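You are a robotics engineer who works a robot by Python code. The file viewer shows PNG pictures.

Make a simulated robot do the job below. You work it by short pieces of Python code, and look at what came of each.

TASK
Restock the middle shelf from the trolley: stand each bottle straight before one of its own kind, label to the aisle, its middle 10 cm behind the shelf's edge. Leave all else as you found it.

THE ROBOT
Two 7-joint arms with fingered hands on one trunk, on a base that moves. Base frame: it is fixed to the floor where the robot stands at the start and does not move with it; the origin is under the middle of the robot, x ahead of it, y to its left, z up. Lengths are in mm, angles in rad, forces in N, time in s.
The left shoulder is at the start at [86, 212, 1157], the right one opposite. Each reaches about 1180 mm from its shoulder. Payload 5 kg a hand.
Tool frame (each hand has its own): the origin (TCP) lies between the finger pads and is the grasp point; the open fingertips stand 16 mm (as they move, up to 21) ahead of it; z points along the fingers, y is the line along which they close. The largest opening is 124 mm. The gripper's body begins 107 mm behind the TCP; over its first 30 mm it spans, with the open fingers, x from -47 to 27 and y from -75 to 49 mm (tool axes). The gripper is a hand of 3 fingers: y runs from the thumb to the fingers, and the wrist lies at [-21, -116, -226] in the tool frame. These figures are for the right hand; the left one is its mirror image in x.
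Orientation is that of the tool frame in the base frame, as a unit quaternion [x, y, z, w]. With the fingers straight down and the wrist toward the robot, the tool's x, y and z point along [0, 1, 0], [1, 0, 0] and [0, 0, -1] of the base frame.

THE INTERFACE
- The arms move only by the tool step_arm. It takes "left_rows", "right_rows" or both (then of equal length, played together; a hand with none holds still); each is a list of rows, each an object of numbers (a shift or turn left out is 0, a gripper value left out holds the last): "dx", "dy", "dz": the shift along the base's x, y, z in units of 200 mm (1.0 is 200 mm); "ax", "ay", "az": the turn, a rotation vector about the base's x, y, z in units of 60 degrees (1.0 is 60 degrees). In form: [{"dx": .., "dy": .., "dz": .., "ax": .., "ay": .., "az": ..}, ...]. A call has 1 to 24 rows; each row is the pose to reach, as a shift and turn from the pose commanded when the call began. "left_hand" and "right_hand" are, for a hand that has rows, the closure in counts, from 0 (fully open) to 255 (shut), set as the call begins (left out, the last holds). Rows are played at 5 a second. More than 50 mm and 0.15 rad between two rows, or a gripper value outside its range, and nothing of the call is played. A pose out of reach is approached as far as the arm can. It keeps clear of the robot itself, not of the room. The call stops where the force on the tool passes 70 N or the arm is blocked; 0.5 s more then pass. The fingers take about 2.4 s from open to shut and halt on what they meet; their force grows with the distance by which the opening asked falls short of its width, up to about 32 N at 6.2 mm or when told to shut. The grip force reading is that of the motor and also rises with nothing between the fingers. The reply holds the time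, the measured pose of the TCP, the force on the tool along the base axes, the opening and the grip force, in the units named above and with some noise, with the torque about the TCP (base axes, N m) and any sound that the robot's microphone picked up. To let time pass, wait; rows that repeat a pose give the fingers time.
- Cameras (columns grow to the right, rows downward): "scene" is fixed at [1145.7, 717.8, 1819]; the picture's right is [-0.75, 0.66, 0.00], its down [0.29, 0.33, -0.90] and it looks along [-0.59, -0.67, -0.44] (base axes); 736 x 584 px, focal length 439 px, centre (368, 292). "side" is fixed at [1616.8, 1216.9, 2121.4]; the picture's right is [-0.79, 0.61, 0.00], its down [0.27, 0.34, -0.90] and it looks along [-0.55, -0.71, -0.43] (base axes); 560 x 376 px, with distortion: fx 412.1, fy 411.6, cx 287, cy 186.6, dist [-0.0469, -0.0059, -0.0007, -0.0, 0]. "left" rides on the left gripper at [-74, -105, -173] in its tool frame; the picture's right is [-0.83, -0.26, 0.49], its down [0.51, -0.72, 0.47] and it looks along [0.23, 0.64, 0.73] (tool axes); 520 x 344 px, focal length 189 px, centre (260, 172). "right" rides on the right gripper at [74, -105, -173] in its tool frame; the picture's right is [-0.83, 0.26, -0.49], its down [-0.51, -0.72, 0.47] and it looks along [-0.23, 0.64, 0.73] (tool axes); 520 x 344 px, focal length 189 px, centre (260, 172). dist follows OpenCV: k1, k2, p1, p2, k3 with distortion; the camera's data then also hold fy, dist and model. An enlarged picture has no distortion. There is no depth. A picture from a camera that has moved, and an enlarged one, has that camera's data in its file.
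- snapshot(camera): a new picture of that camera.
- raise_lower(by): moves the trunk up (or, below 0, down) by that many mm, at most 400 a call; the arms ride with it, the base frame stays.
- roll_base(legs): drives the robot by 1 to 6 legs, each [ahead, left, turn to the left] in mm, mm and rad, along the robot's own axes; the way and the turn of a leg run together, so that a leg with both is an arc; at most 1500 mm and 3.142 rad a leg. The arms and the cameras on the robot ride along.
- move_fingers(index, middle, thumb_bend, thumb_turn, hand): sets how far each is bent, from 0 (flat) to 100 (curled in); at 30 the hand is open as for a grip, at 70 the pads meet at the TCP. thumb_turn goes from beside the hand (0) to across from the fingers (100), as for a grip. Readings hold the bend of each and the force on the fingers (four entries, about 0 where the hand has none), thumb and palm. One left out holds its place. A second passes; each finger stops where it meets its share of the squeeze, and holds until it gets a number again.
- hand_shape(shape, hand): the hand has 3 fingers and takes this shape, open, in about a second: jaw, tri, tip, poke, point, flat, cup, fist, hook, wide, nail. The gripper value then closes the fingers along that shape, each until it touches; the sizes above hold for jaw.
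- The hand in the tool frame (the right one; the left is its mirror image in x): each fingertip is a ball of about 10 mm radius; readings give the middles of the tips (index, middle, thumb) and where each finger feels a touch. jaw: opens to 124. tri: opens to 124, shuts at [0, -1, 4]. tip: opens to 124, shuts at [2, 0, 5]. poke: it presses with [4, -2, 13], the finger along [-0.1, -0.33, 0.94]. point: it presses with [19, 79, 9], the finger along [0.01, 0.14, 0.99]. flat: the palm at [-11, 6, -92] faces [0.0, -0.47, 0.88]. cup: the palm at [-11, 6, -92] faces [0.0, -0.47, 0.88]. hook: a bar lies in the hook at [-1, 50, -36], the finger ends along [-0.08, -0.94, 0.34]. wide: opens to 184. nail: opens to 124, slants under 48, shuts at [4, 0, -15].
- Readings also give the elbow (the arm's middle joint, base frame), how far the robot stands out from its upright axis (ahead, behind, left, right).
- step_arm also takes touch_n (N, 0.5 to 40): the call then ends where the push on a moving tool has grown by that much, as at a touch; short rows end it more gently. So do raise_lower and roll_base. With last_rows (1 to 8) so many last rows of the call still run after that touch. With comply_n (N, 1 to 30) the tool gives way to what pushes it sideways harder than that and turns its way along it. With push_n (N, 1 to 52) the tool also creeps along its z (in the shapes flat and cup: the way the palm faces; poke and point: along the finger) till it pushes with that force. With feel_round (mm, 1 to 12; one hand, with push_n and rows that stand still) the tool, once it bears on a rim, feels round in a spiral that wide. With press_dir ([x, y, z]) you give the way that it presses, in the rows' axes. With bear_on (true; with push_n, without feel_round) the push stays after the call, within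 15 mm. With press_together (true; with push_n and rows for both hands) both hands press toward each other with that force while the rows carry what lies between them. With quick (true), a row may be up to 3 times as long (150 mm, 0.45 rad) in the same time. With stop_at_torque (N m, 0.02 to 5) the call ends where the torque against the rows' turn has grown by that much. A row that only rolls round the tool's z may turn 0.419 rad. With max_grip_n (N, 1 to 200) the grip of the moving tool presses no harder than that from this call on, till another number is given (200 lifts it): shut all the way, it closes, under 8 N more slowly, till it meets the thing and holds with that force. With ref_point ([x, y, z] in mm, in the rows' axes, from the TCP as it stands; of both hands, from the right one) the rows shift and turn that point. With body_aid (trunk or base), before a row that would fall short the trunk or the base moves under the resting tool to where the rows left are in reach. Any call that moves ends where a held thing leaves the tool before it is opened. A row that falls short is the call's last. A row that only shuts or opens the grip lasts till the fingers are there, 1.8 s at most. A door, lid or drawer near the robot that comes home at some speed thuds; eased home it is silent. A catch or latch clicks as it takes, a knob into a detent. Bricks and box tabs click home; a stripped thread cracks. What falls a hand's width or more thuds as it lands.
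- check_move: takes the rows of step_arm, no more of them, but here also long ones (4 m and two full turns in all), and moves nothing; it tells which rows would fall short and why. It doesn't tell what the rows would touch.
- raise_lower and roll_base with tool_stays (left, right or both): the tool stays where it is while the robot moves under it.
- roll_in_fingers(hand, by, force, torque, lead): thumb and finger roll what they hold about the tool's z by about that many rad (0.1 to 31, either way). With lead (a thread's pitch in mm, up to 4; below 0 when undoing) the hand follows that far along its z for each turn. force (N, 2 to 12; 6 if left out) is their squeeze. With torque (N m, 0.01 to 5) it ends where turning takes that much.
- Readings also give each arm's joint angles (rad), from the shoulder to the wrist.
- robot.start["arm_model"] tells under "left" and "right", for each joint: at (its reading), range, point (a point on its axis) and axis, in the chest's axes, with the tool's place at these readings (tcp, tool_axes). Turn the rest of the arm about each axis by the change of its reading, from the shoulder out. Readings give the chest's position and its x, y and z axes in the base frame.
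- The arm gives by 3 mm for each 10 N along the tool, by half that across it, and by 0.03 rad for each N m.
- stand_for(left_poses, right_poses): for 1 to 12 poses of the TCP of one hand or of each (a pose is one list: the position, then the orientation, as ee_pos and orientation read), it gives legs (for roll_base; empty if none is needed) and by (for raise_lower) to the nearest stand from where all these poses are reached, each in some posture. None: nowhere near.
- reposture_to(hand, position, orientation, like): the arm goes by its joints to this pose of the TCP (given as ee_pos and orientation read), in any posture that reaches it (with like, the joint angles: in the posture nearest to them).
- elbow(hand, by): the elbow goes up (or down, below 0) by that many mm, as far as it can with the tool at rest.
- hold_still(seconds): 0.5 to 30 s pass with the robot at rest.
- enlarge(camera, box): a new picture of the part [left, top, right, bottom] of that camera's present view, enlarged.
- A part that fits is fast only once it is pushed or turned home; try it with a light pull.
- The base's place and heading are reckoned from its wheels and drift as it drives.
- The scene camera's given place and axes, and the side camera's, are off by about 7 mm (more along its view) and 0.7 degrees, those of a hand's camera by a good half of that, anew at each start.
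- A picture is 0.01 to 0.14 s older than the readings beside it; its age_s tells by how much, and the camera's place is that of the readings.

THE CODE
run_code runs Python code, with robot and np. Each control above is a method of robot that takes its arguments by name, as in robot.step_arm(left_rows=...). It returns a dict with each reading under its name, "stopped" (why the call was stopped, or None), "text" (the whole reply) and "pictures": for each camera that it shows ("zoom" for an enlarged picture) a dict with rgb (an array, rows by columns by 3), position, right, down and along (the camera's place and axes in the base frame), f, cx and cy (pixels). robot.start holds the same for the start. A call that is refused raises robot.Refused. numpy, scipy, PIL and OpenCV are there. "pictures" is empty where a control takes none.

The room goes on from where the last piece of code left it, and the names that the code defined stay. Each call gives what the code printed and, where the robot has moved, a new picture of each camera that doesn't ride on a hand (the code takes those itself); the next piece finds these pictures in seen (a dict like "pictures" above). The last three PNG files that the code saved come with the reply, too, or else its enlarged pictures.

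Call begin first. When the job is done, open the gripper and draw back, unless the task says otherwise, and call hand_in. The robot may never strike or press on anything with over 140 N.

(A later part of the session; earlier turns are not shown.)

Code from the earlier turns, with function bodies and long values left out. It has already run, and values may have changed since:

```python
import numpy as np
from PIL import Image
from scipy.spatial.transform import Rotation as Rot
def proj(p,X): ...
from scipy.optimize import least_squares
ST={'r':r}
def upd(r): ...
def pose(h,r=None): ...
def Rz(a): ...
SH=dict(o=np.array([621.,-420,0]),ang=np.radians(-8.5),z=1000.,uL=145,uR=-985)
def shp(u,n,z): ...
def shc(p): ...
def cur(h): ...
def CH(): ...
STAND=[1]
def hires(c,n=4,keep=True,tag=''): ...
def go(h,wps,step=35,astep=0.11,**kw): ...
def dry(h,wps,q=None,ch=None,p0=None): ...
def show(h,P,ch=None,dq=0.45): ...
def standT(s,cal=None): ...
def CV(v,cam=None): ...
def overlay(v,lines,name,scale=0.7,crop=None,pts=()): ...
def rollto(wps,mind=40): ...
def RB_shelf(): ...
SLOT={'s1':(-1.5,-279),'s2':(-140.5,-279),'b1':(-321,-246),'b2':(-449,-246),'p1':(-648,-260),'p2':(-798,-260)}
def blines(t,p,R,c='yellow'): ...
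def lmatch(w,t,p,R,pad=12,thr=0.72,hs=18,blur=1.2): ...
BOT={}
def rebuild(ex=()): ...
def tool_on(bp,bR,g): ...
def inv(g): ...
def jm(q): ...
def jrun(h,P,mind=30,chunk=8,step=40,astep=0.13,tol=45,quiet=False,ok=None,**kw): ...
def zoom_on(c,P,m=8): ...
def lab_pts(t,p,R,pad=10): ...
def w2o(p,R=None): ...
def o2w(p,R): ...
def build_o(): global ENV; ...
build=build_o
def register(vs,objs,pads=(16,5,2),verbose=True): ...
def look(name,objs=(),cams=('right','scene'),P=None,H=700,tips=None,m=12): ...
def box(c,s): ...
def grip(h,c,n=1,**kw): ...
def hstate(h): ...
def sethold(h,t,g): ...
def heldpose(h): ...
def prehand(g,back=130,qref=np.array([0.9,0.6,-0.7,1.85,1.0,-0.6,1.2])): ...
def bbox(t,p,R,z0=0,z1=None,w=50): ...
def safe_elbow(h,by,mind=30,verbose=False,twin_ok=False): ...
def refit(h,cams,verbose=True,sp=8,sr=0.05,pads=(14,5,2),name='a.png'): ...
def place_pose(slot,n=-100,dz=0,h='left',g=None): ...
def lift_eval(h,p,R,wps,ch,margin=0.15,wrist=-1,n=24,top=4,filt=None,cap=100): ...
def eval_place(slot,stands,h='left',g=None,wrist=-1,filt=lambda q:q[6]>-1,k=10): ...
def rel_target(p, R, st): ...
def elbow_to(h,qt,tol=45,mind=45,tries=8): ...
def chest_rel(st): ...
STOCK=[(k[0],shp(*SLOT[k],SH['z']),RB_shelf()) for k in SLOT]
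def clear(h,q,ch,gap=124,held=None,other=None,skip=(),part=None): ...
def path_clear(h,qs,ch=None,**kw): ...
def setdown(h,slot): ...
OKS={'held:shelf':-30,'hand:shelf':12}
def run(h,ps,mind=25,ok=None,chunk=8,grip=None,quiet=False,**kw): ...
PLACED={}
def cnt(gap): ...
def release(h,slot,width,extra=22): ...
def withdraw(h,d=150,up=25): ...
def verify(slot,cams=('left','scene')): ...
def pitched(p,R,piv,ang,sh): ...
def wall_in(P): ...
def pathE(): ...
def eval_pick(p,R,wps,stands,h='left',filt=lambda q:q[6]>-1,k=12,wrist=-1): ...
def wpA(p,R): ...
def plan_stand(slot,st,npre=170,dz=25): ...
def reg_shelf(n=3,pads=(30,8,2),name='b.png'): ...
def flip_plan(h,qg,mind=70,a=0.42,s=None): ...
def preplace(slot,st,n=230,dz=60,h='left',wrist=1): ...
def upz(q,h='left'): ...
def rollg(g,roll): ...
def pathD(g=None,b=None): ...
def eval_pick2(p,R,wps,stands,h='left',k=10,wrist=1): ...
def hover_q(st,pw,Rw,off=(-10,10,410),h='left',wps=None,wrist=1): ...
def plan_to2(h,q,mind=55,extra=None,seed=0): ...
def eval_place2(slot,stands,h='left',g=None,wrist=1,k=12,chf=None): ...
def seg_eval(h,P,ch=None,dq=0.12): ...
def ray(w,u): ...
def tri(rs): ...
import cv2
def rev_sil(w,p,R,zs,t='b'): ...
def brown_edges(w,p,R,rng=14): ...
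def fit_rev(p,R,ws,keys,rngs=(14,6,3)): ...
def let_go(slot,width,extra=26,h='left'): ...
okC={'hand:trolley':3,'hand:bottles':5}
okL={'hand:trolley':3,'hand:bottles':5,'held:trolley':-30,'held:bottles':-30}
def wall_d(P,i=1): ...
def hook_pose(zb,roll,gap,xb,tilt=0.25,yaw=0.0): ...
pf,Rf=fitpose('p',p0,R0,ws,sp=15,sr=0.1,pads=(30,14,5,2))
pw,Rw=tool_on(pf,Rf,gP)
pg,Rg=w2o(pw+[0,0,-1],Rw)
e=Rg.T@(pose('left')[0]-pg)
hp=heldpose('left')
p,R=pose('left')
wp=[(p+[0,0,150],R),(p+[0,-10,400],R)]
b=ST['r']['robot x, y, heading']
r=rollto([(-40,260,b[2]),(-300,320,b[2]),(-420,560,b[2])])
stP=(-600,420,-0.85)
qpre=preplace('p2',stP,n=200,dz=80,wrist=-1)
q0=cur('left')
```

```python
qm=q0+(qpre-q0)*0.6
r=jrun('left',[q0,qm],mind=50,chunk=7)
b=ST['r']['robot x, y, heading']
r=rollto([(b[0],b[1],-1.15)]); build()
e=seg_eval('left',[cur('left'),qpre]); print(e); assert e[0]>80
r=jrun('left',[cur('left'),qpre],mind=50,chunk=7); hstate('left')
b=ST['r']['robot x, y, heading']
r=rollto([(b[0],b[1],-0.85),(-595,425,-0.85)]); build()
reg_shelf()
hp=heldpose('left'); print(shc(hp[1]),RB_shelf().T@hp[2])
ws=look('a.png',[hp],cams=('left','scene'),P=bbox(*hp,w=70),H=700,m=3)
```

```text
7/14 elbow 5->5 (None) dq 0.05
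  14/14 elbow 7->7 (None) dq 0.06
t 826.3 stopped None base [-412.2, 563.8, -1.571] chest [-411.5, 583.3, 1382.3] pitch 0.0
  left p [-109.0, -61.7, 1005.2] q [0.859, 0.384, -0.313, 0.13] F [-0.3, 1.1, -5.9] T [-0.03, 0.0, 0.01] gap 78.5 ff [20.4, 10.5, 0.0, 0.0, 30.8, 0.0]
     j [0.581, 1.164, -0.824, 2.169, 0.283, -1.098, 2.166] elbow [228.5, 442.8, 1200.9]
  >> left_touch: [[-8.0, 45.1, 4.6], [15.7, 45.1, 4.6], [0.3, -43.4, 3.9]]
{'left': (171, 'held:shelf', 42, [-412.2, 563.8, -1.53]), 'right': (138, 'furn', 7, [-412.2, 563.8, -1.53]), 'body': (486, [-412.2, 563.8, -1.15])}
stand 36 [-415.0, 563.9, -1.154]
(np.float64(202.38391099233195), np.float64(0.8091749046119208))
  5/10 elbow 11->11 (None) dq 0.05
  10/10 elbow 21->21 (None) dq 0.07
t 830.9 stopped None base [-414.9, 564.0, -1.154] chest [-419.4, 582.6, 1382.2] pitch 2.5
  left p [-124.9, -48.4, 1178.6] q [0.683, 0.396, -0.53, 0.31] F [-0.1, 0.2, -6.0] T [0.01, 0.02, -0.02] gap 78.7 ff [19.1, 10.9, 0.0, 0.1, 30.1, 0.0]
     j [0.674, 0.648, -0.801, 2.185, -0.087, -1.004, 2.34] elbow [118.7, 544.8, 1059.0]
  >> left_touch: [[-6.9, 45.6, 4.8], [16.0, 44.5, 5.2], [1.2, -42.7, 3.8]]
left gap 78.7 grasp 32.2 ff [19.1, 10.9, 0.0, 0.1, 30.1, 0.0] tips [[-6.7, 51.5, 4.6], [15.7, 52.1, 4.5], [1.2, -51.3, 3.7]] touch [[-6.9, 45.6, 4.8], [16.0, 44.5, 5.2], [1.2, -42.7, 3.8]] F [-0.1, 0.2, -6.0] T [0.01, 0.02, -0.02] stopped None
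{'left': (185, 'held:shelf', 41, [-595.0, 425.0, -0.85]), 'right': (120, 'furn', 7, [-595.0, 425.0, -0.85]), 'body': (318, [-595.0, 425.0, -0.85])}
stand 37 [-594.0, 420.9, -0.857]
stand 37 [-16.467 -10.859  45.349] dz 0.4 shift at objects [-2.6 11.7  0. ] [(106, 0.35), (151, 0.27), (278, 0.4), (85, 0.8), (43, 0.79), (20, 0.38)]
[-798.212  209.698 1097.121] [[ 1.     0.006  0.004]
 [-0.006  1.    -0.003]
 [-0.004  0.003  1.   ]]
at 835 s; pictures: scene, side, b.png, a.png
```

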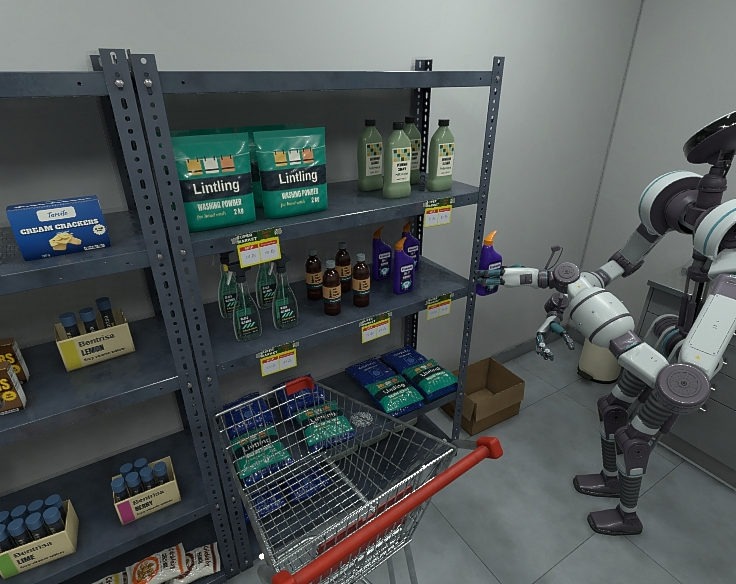

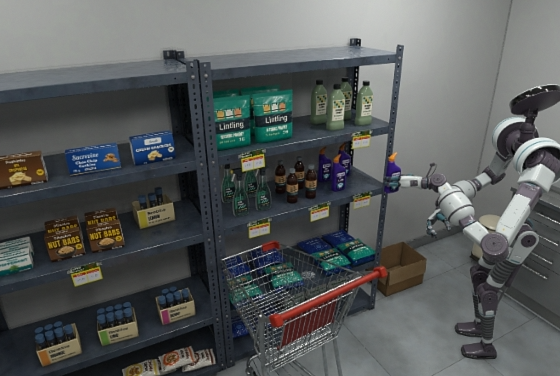

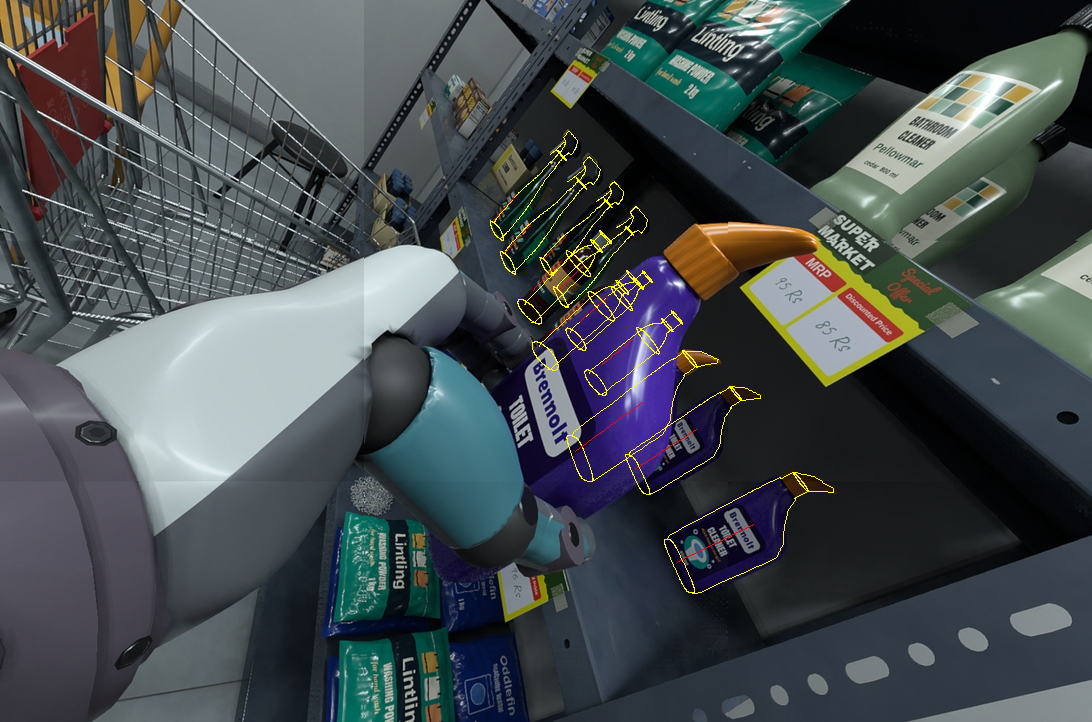

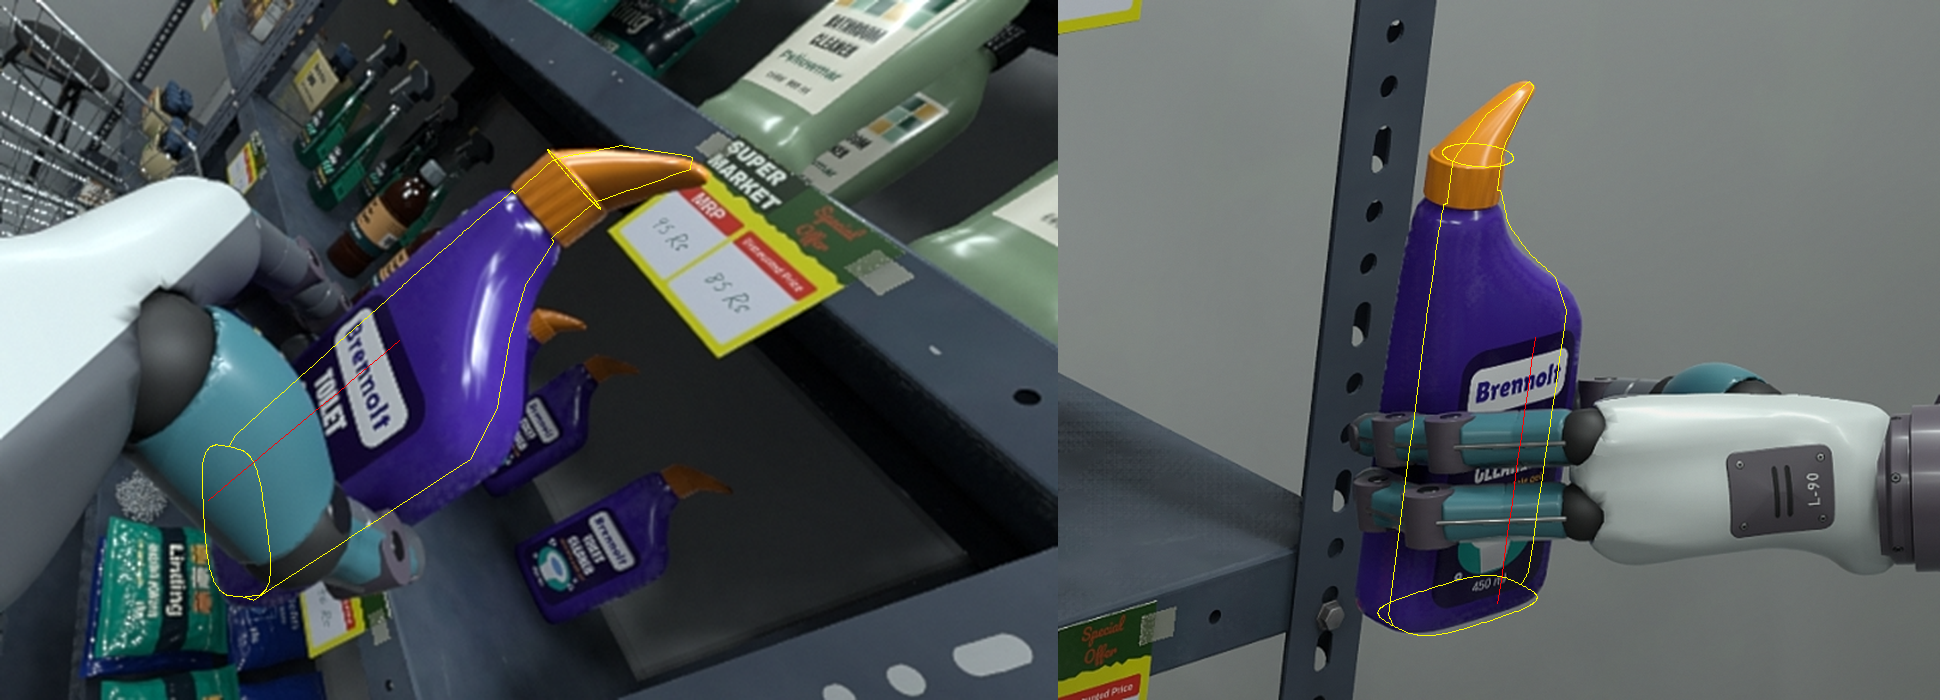

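```python
pB=w2o(*place_pose('p2',70,14)); pC=w2o(*place_pose('p2',-100,10))
dry('left',[pB,pC])
r=go('left',[pB],step=25,chunk=5,ok=OKS)
v=hires('left',3,keep=False); register([v],STOCK+list(PLACED.values()),pads=(8,2))
pf,Rf=refit('left',('left','scene'),sp=2,sr=0.015)
hp=heldpose('left'); print(shc(hp[1]),RB_shelf().T@hp[2])
Q,t=standT(STAND[0]); D=ENV['shelf'].data@Q.T+t; S=np.array([shc(d) for d in D[(D[:,2]>1020)&(D[:,2]<1300)&(D[:,0]<0)&(D[:,1]>-400)]]); print(S.min(0),S.max(0)); print(np.unique(S[:,:2].round(),axis=0))
L=[np.array([shp(u,n,z) for z in np.linspace(1010,1360,12)]) for u,n in np.unique(S[:,:2].round(),axis=0) if u<-800]
w=CV(v); im=np.array(overlay(w,blines(*hp),None,1.0))
for l in L:
    for a in proj(w,l):
        if 0<a[0]<1560 and 0<a[1]<1032: cv2.circle(im,(int(a[0]),int(a[1])),4,(255,0,255),-1)
Image.fromarray(im).save('b.png')
ws=look('a.png',[hp],cams=('left','scene'),P=bbox(*hp,w=70),H=700,m=3)
```

```text
err 0.000 q [ 0.893  0.056 -0.925  1.366 -0.348 -0.782  2.402] E [-202.  290. 1056.] {'shelf': (125, 13, 9), 'hand:shelf': (21, 20, 9), 'held:shelf': (2, 35, 9), 'hand:stock': (123, 27, 9), 'held:stock': (111, 35, 9), 'hand:placed': (43, 28, 9), 'held:placed': (60, 35, 9)}
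pred err 0.000 q [ 0.726  0.37  -0.892  1.829 -0.257 -0.893  2.361] E [-136.  442. 1022.] {'hand:shelf': (78, 22, 6), 'held:shelf': (50, 35, 6), 'hand:placed': (148, 27, 6)}
t 837.7 stopped None base [-594.0, 420.8, -0.857] chest [-605.3, 437.9, 1383.5] pitch 4.0
  left p [-166.0, -217.6, 1113.9] q [0.615, 0.493, -0.477, 0.389] F [-0.1, 0.6, -5.3] T [0.0, 0.0, -0.01] gap 79.2 ff [19.1, 10.8, 0.0, 0.0, 29.9, 0.0]
     j [0.733, 0.368, -0.89, 1.834, -0.26, -0.899, 2.358] elbow [-135.8, 437.5, 1023.8]
  >> left_touch: [[-7.3, 45.4, 5.1], [15.7, 45.1, 5.0], [0.6, -42.8, 4.0]]
stand 37 [-18.974 -15.255  48.66 ] dz -1.3 shift at objects [ 0.3 -1.6  0. ] [(55, 0.16), (278, 0.28), (14, 0.16), (47, 0.56), (11, 1.02), (50, 0.27)]
p base [-150.8 -212.2 1029.3] up [-0.014  0.018  1.   ] front [ 0.167  0.986 -0.015] n [(114, 0.24), (120, 0.13)] keys []
change [ 0.7 -1.8 -3.4] [-0.6 -0.4 -0. ]
[-794.608   64.445 1029.294] [[ 1.    -0.005  0.017]
 [ 0.005  1.    -0.015]
 [-0.017  0.015  1.   ]]
[-960.       3.    1026.452] [-915.       3.    1289.032]
[[-960.    3.]
 [-949.    3.]
 [-938.    3.]
 [-926.    3.]
 [-915.    3.]]
at 838 s; pictures: scene, side, b.png, a.png
```

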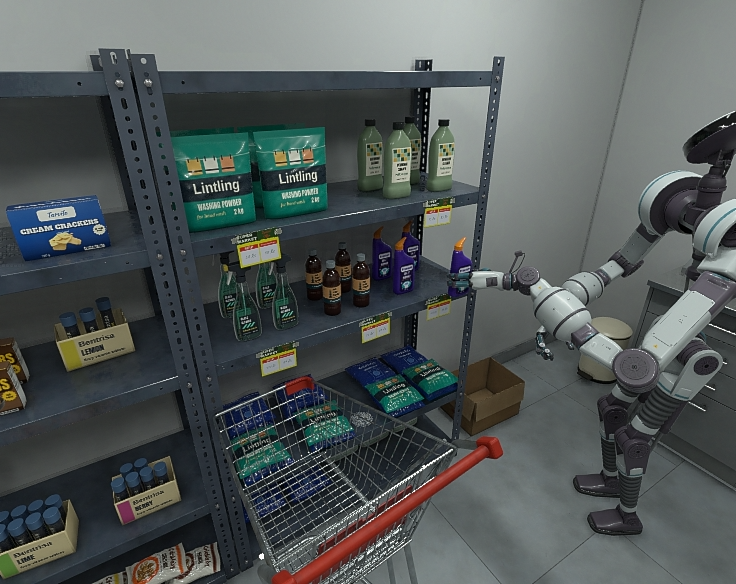

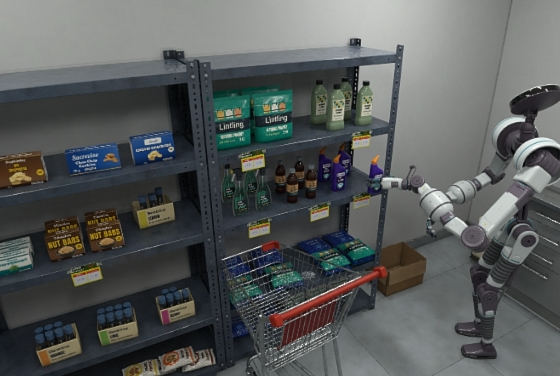

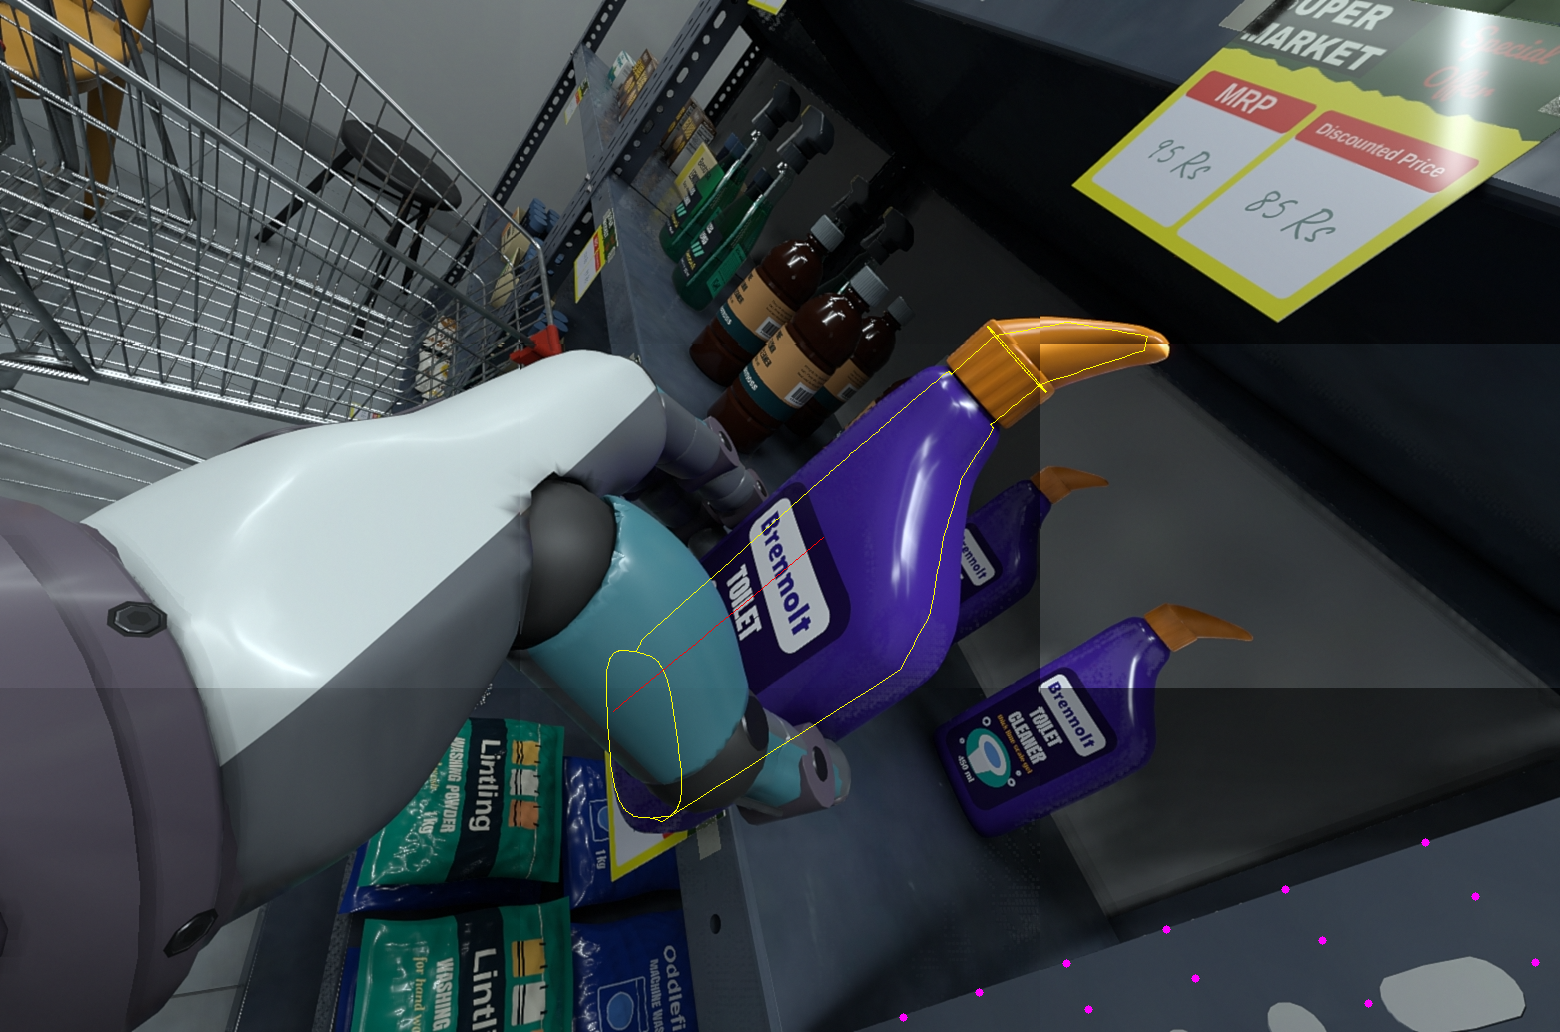

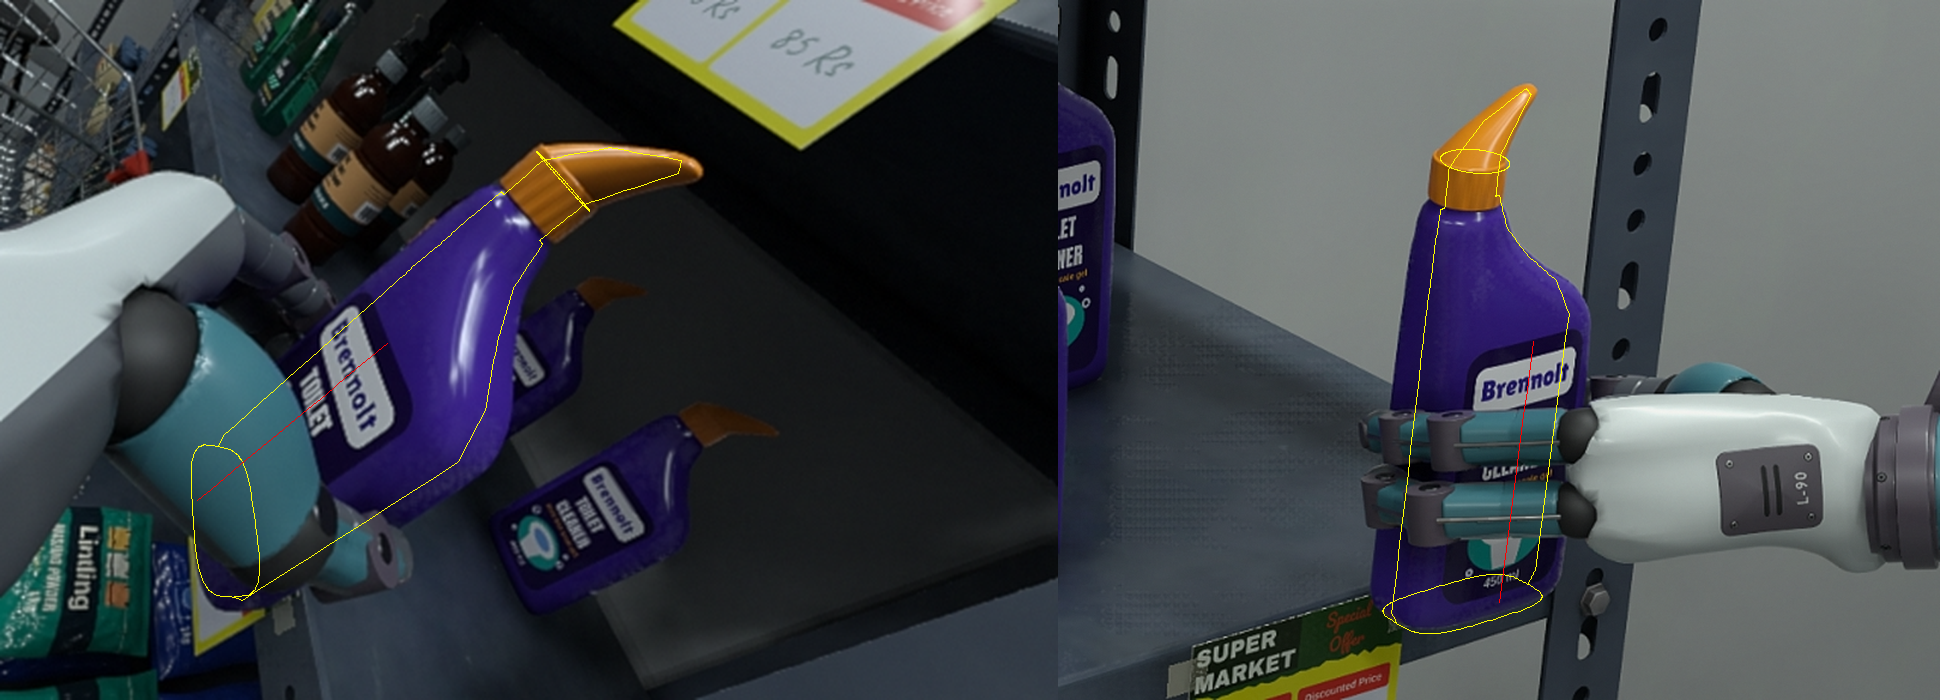

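```python
t,p,R=heldpose('left'); c=p+R[:,2]*80; R2=Rot.from_rotvec(np.cross(R[:,2],[0,0,1])*0.4).as_matrix()@R
sethold('left','p',tool_on(*inv(o2w(*pose('left'))),(c-R2[:,2]*80+[0,0.5,1.0],R2)))
pB=w2o(*place_pose('p2',45,14))
r=go('left',[pB],step=8,ok=OKS); r=upd(robot.hold_still(seconds=0.6)); print(pose('left')[0]-pB[0])
hp=heldpose('left'); print(shc(hp[1]),RB_shelf().T@hp[2])
dry('left',[w2o(*place_pose('p2',-100,10))])
```

```text
pred err 0.000 q [ 0.752  0.33  -0.901  1.781 -0.257 -0.891  2.356] E [-142.  422. 1026.] {'hand:shelf': (62, 22, 2), 'held:shelf': (28, 35, 2), 'hand:placed': (127, 27, 2), 'held:placed': (131, 35, 2)}
t 838.7 stopped None base [-594.0, 420.8, -0.857] chest [-605.6, 437.9, 1382.4] pitch 4.0
  left p [-173.3, -236.4, 1105.7] q [0.615, 0.496, -0.477, 0.386] F [-0.4, 0.5, -5.3] T [0.01, -0.01, 0.0] gap 79.2 ff [18.9, 10.9, 0.1, 0.1, 29.9, 0.0]
     j [0.74, 0.323, -0.892, 1.782, -0.271, -0.892, 2.353] elbow [-148.3, 422.4, 1024.0]
  >> left_touch: [[-7.0, 45.2, 5.5], [15.5, 45.6, 4.3], [0.9, -42.8, 4.4]]
[-0.787  1.522 -1.237]
[-799.061   45.908 1021.758] [[ 1.    -0.005  0.001]
 [ 0.005  1.    -0.005]
 [-0.001  0.005  1.   ]]
err 0.000 q [ 0.889  0.06  -0.92   1.381 -0.335 -0.789  2.386] E [-202.  294. 1055.] {'shelf': (126, 13, 4), 'hand:shelf': (21, 20, 4), 'held:shelf': (2, 35, 4), 'hand:stock': (124, 27, 4), 'held:stock': (111, 35, 4), 'hand:placed': (44, 28, 4), 'held:placed': (60, 35, 4)}
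at 839 s; pictures: scene, side
```

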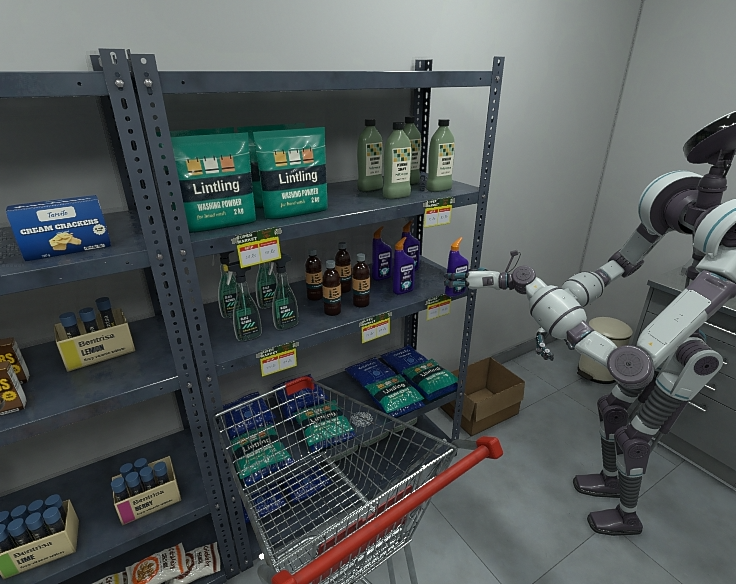

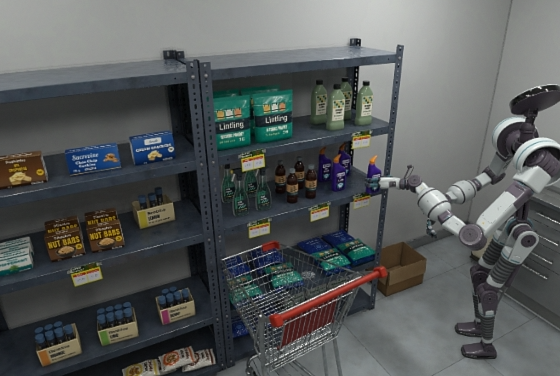

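```python
pC=w2o(*place_pose('p2',-100,11))
r=go('left',[pC],step=10,ok=OKS,touch_n=3); assert not r['stopped']
hp=heldpose('left'); print(shc(hp[1]))
r=setdown('left','p2')
p,R=pose('left')
if r['left_mean force'][2]<-1.8:
    r=go('left',[(p+[0,0,-1.0],R)],step=0.5,ok=OKS,quiet=True,touch_n=4)
    r=upd(robot.hold_still(seconds=0.6)); print(r['left_mean force'])
hp=heldpose('left')
ws=look('a.png',[hp],cams=('left','scene'),P=bbox(*hp,w=120),H=700,m=3)
```

```text
pred err 0.001 q [ 0.89   0.06  -0.92   1.382 -0.334 -0.791  2.385] E [-201.  294. 1056.] {'shelf': (126, 13, 14), 'hand:shelf': (21, 20, 14), 'held:shelf': (3, 35, 14), 'hand:stock': (124, 27, 14), 'held:stock': (111, 35, 14), 'hand:placed': (44, 28, 14), 'held:placed': (60, 35, 13)}
t 846.0 stopped None base [-594.0, 420.8, -0.857] chest [-605.7, 439.5, 1382.4] pitch 4.0
  left p [-205.0, -380.7, 1102.2] q [0.617, 0.495, -0.479, 0.381] F [-0.1, 0.6, -4.7] T [-0.02, 0.0, 0.0] gap 79.0 ff [19.3, 10.8, 0.1, 0.1, 30.0, 0.1]
     j [0.894, 0.058, -0.925, 1.375, -0.33, -0.789, 2.384] elbow [-201.0, 293.5, 1059.3]
  >> left_touch: [[-7.4, 44.7, 4.9], [16.6, 44.7, 4.9], [-0.2, -42.8, 3.8]]
[-798.57  -101.546 1018.558]
TOUCH at [-203.4, -379.6, 1094.4] F [-0.8, 0.7, -4.6] stopped in row 14 (l of 14 rows left 0
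mean force [0.36, 0.15, -5.51] T [0.0, 0.01, 0.0] bottle [-797.9  -99.2 1017.3] up [ 0.001 -0.001  1.   ]
[0.01, -0.12, -5.33]
at 852 s; pictures: scene, side, a.png
```

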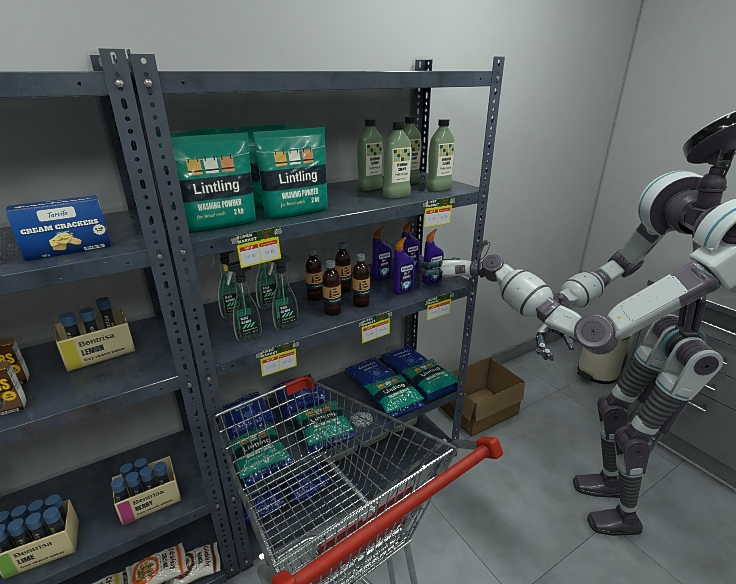

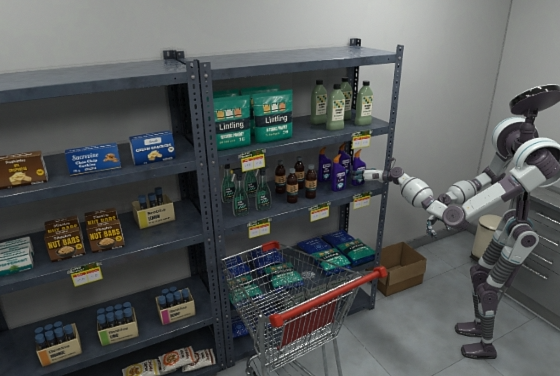

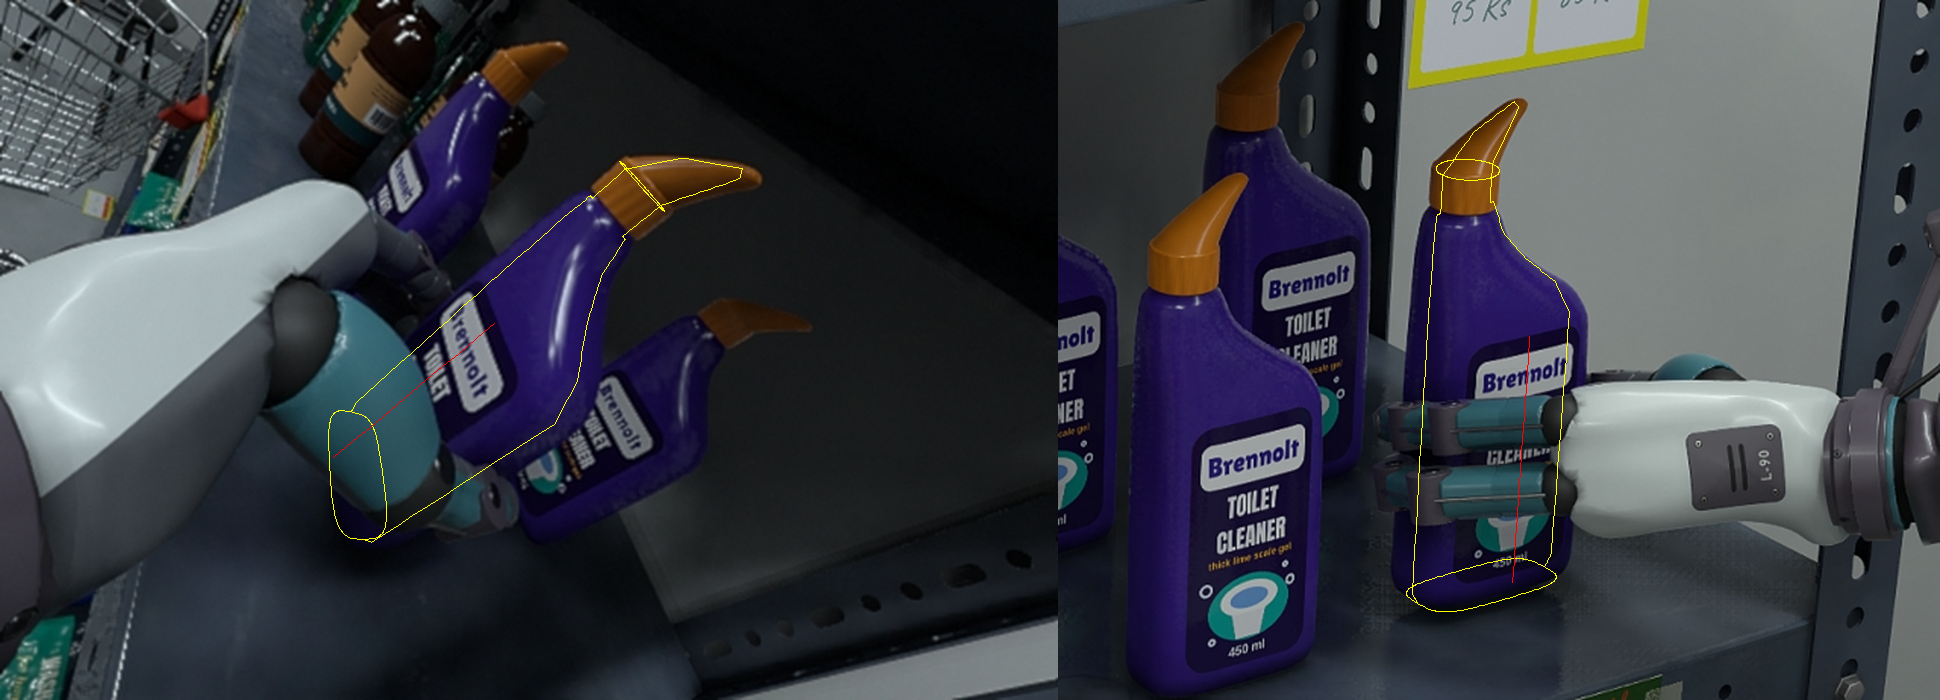

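```python
print(ST['r']['text'][:1500])
def stat():
    r=upd(robot.hold_still(seconds=0.8)); hp=heldpose('left'); print('F',r['left_mean force'],'bottle',shc(hp[1]).round(1),'chest',CH()[0]); return r
r=stat()
p,R=pose('left')
r=go('left',[(p+[0,0,-12],R)],step=0.6,ok=OKS,quiet=True,touch_n=3.5,chunk=24); print(r['stopped'], shc(heldpose('left')[1]),CH()[0])
r=stat(); r=stat()
```

```text
time: 852.2
left_ee_pos: [-205.4, -379.7, 1098.8]
left_orientation: [0.617, 0.495, -0.478, 0.382]
left_force: [0.3, -0.5, -4.8]
left_mean force: [0.01, -0.12, -5.33]
left_ft_torque: [0.01, -0.01, 0.02]
left_finger_gap: 79.1
left_grasp_force: 32.4
left_shape: jaw
left_bend: [44.0, 43.0, 46.0, 99.0]
left_finger forces: [19.6, 10.7, 0.0, 0.0, 30.3, 0.0]
left_fingertips: [[-8.1, 50.0, 4.5], [16.9, 50.9, 6.1], [0.2, -51.1, 4.0]]
left_touch: [[-7.8, 44.6, 5.0], [16.1, 44.7, 5.7], [0.4, -43.3, 4.4]]
left_joint angles: [0.89, 0.061, -0.923, 1.375, -0.335, -0.784, 2.388]
left_elbow: [-201.2, 296.1, 1057.2]
right_ee_pos: [-410.1, 127.2, 810.8]
right_orientation: [0.754, 0.267, 0.449, -0.397]
right_force: [0.5, 0.2, -0.9]
right_mean force: [0.11, 0.25, -0.32]
right_ft_torque: [0.02, 0.04, -0.01]
right_finger_gap: 63.3
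right_grasp_force: 0.0
right_shape: jaw
right_bend: [49.0, 49.0, 50.0, 100.0]
right_finger forces: [0.1, 0.0, 0.0, 0.1, 0.0, 0.1]
right_fingertips: [[9.2, 41.7, 5.3], [-14.6, 41.9, 5.2], [0.7, -43.2, 4.1]]
right_joint angles: [-0.12, 0.74, -0.476, 1.948, 1.588, -0.653, 0.408]
right_elbow: [-1020.9, 120.8, 1017.8]
trunk travel left (down, up): [-566.0, -2.0]
robot x, y, heading: [-594.0, 420.8, -0.857]
stands out: [923.0, 260.0, 301.0, 619.0]
chest position: [-603.6, 438.3, 1383.0]
chest axes: [[0.6497, -0.7524, -0.1086], [0.7569, 0.6535, 0.0001], [0.0708, -0.0823, 0.9941]]
stops so far: 2, the hardest at 79 N
F [-0.22, 0.0, -5.72] bottle [-798.9 -100.6 1015.1] chest [-603.6  438.3 1383. ]
TOUCH at [-203.4, -379.4, 1096.2] F [-0.5, 0.4, -5.0] stopped in row 16 (l of 20 rows left 0
stopped in row 16 (left hand): the force on the tool changed by as much as was asked; the commanded pose now lies on the row's line, as far along as the tool got [-797.294  -99.756 1012.561] [-603.5  438.4 1383. ]
F [-0.07, -0.04, -5.46] bottle [-797.2 -100.7 1017.6] chest [-603.5  438.3 1383. ]
F [0.15, 0.02, -5.02] bottle [-797.3 -100.7 1017.6] chest [-603.6  438.3 1383. ]
at 858 s; pictures: scene, side
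```

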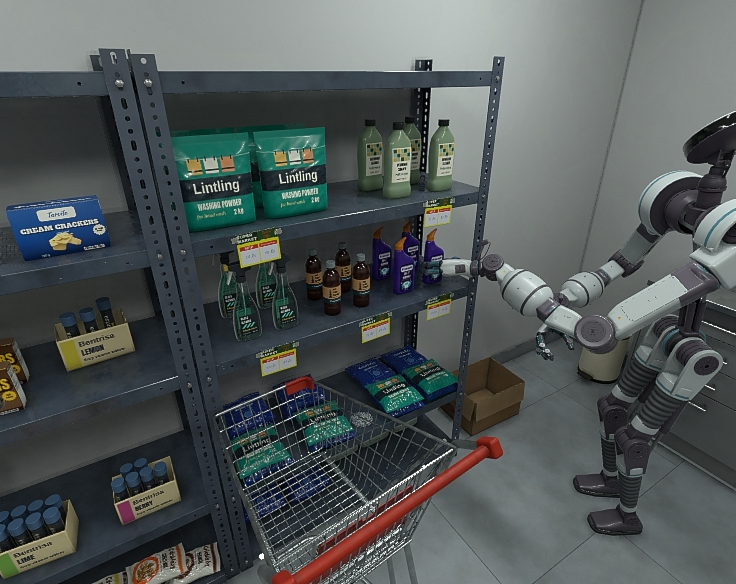

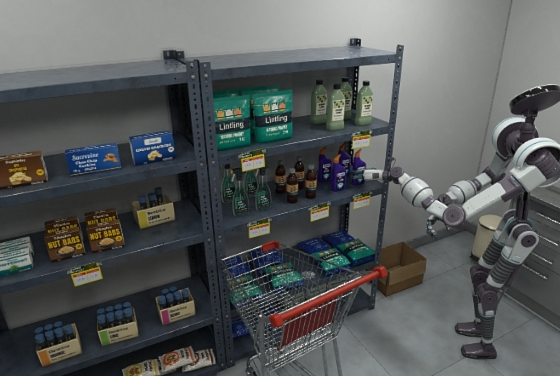

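```python
for i in range(12):
    z=heldpose('left')[1][2]; dz=-min(3.0,max(0.8,z-1010.5))
    p,R=pose('left'); r=go('left',[(p+[0,0,dz],R)],step=0.7,ok=OKS,quiet=True,touch_n=12)
    r=stat()
    if r['left_mean force'][2]>-2.0: break
```

```text
F [0.46, -0.06, -4.98] bottle [-797.2  -99.6 1014.7] chest [-603.6  438.3 1383. ]
F [-0.01, -0.22, -5.28] bottle [-797.1 -100.  1013.5] chest [-603.6  438.3 1383. ]
F [0.17, -0.08, -5.17] bottle [-798.6  -99.4 1009.2] chest [-603.6  438.3 1383. ]
F [-0.15, -0.16, -4.57] bottle [-797.9  -99.9 1006.9] chest [-603.6  438.4 1383. ]
F [0.81, -0.18, -3.78] bottle [-798.4  -99.8 1006.6] chest [-603.6  438.5 1383. ]
F [0.38, -0.15, -2.44] bottle [-797.5 -100.2 1007.6] chest [-604.4  437.8 1382. ]
F [0.06, -0.64, -0.94] bottle [-796.5  -98.4 1006.5] chest [-604.6  438.2 1382. ]
at 871 s; pictures: scene, side
```

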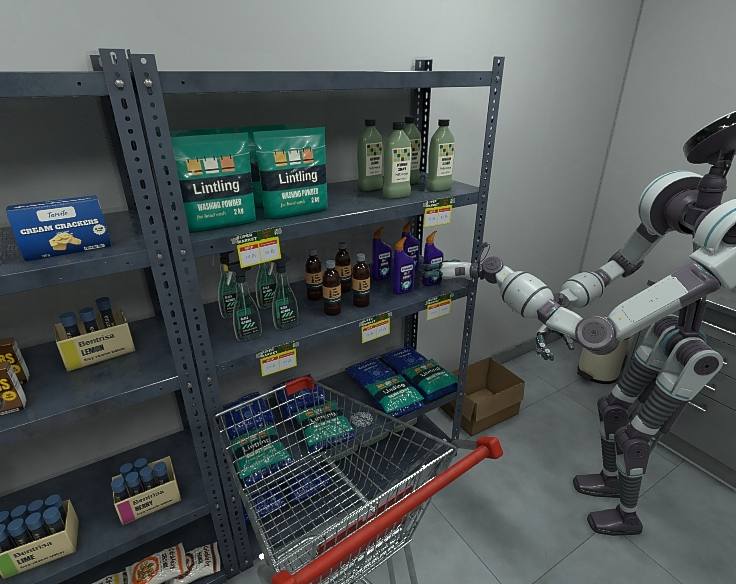

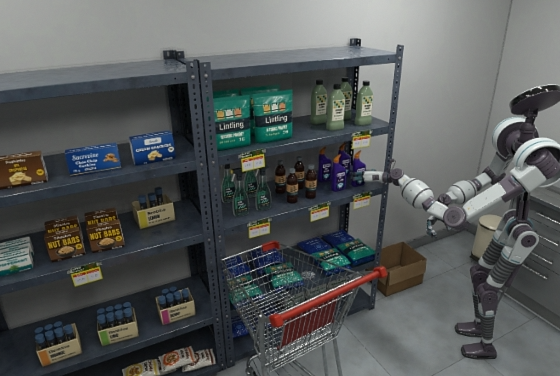

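```python
r=stat(); assert r['left_mean force'][2]>-2.5
let_go('p2',86,22)
```

```text
F [0.23, -0.81, -0.51] bottle [-796.5  -98.4 1006.5] chest [-604.6  438.1 1382. ]
left gap 82.9 grasp 15.1 ff [11.3, 5.8, 0.0, 0.1, 17.0, 0.0] tips [[-7.7, 50.3, 4.4], [16.7, 52.4, 4.5], [0.7, -51.3, 4.2]] touch [[-8.1, 45.2, 5.0], [15.8, 45.0, 4.7], [1.9, -42.4, 3.6]] F [-0.6, -0.3, -5.0] T [0.01, 0.0, -0.05] stopped None
left gap 108.4 grasp 0.0 ff [0.0, 0.0, 0.0, 0.1, 0.1, 0.0] tips [[-8.3, 61.9, 5.1], [14.9, 63.2, 4.7], [-0.3, -64.9, 4.4]] touch None F [-0.3, 0.4, 0.1] T [0.0, -0.02, 0.0] stopped None
pred err 0.000 q [ 0.745  0.372 -0.867  1.864 -0.198 -0.927  2.307] E [-130.  440. 1027.] {'hand:shelf': (37, 23, 1), 'hand:placed': (57, 27, 0)}
t 880.7 stopped None base [-594.0, 420.8, -0.857] chest [-604.2, 439.4, 1383.6] pitch 4.0
  left p [-165.2, -213.7, 1129.1] q [0.617, 0.495, -0.478, 0.381] F [-0.2, -0.2, 0.8] T [0.02, 0.01, -0.03] gap 108.4 ff [0.0, 0.1, 0.1, 0.1, 0.1, 0.0]
     j [0.737, 0.365, -0.862, 1.859, -0.202, -0.925, 2.302] elbow [-133.7, 439.1, 1025.4]
p base [-183.2 -379.6 1007.1] up [0.002 0.003 1.   ] front [ 0.158  0.987 -0.003] n [(267, 0.41), (279, 0.14)] keys []
p2 lateral 0.4 depth 105.7 base z 1007.1 tilt 0.2 yaw 0.8
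at 881 s; pictures: scene, side, a.png
```

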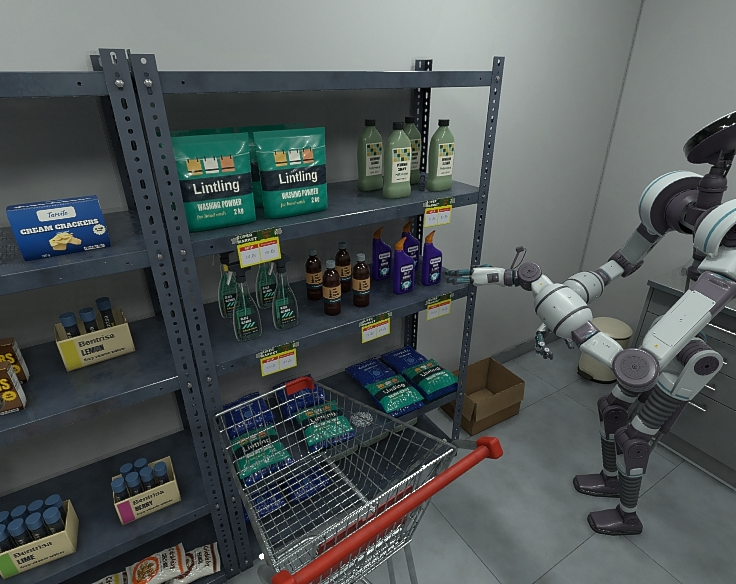

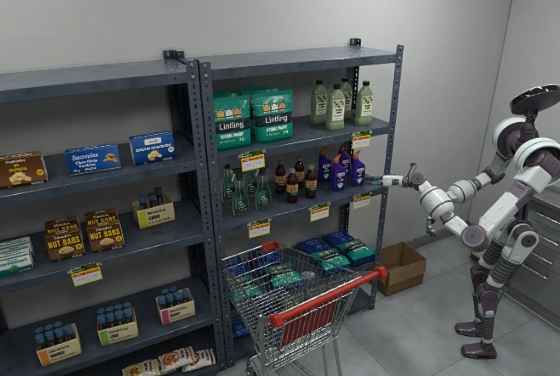

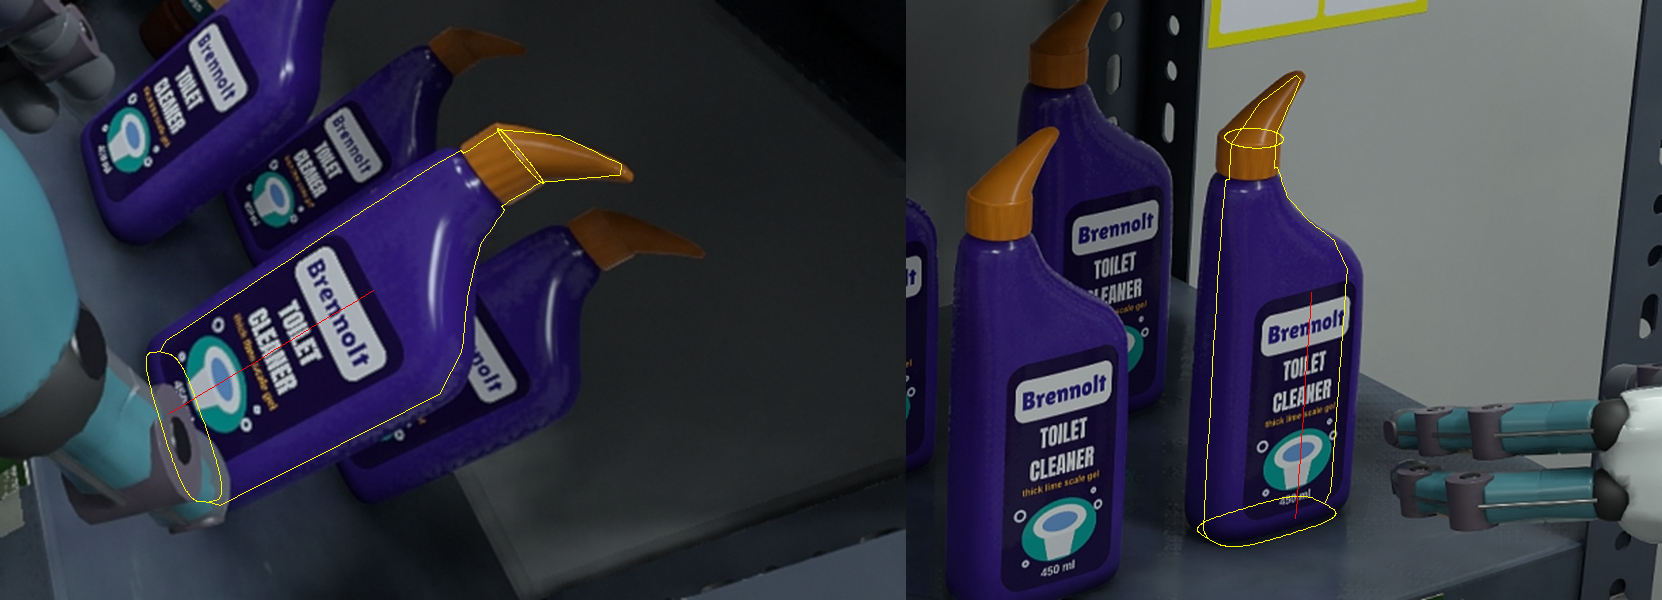

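```python
def measure(cams=('scene',)):
    for k,(t,p,R) in PLACED.items():
        ws=[zoom_on(c,lab_pts(t,p,R,15),3) for c in cams]
        obs=[(w,o) for w in ws for o in [lmatch(w,t,p,R,6)] if len(o)>8]
        def mk(x): return shp(x[0],x[1],SH['z']),RB_shelf()@Rz(x[2])
        def res(x):
            pn,Rn=mk(x); o_=[]
            for w,o in obs:
                A=np.array([a for a,b in o]); U=np.array([b for a,b in o]); Pw=A@Rn.T+pn
                o_.append(((proj(w,Pw)-U)*(((Pw-w['position'])@w['along'])/w['f'])[:,None]).ravel())
            return np.concatenate(o_)
        c=shc(p); s=least_squares(res,[c[0],c[1],0],loss='cauchy',f_scale=0.5,x_scale=[1,1,.01])
        print(k,'lateral %.1f depth %.1f yaw %.1f'%(s.x[0]-SLOT[k][0],-s.x[1],np.degrees(s.x[2])),'n',[len(o) for w,o in obs],'res %.2f'%np.median(np.abs(res(s.x))))
measure()
print(SLOT)
v=hires('left',3,keep=False); w=CV(v)
E=[np.array([shp(u,n,SH['z']) for u in np.linspace(140,-915,60)]) for n in (0,-100)]
def draw(w,name,sc=1.0):
    im=np.array(overlay(w,[],None,sc))
    for l,col in zip(E,((255,0,255),(0,255,255))):
        for a in proj(w,l)*sc:
            if 0<a[0]<im.shape[1] and 0<a[1]<im.shape[0]: cv2.circle(im,(int(a[0]),int(a[1])),2,col,-1)
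    Image.fromarray(im).save(name)
draw(w,'b.png')
w2=zoom_on('scene',np.array([shp(u,n,z) for u in (120,-930) for n in (10,-300) for z in (990,1300)]),2); draw(w2,'a.png',2.2)
```

```text
s1 lateral 0.0 depth 97.3 yaw 0.3 n [196] res 0.07
b1 lateral -2.1 depth 100.3 yaw -0.0 n [143] res 0.04
s2 lateral 2.2 depth 98.9 yaw 1.5 n [195] res 0.09
b2 lateral 1.9 depth 98.4 yaw -0.6 n [142] res 0.06
p1 lateral -0.2 depth 100.8 yaw -0.3 n [279] res 0.07
p2 lateral 3.0 depth 103.2 yaw 0.9 n [279] res 0.03
{'s1': (-1.5, -279), 's2': (-140.5, -279), 'b1': (-321, -246), 'b2': (-449, -246), 'p1': (-648, -260), 'p2': (-798, -260)}
at 881 s; pictures: b.png, a.png
```

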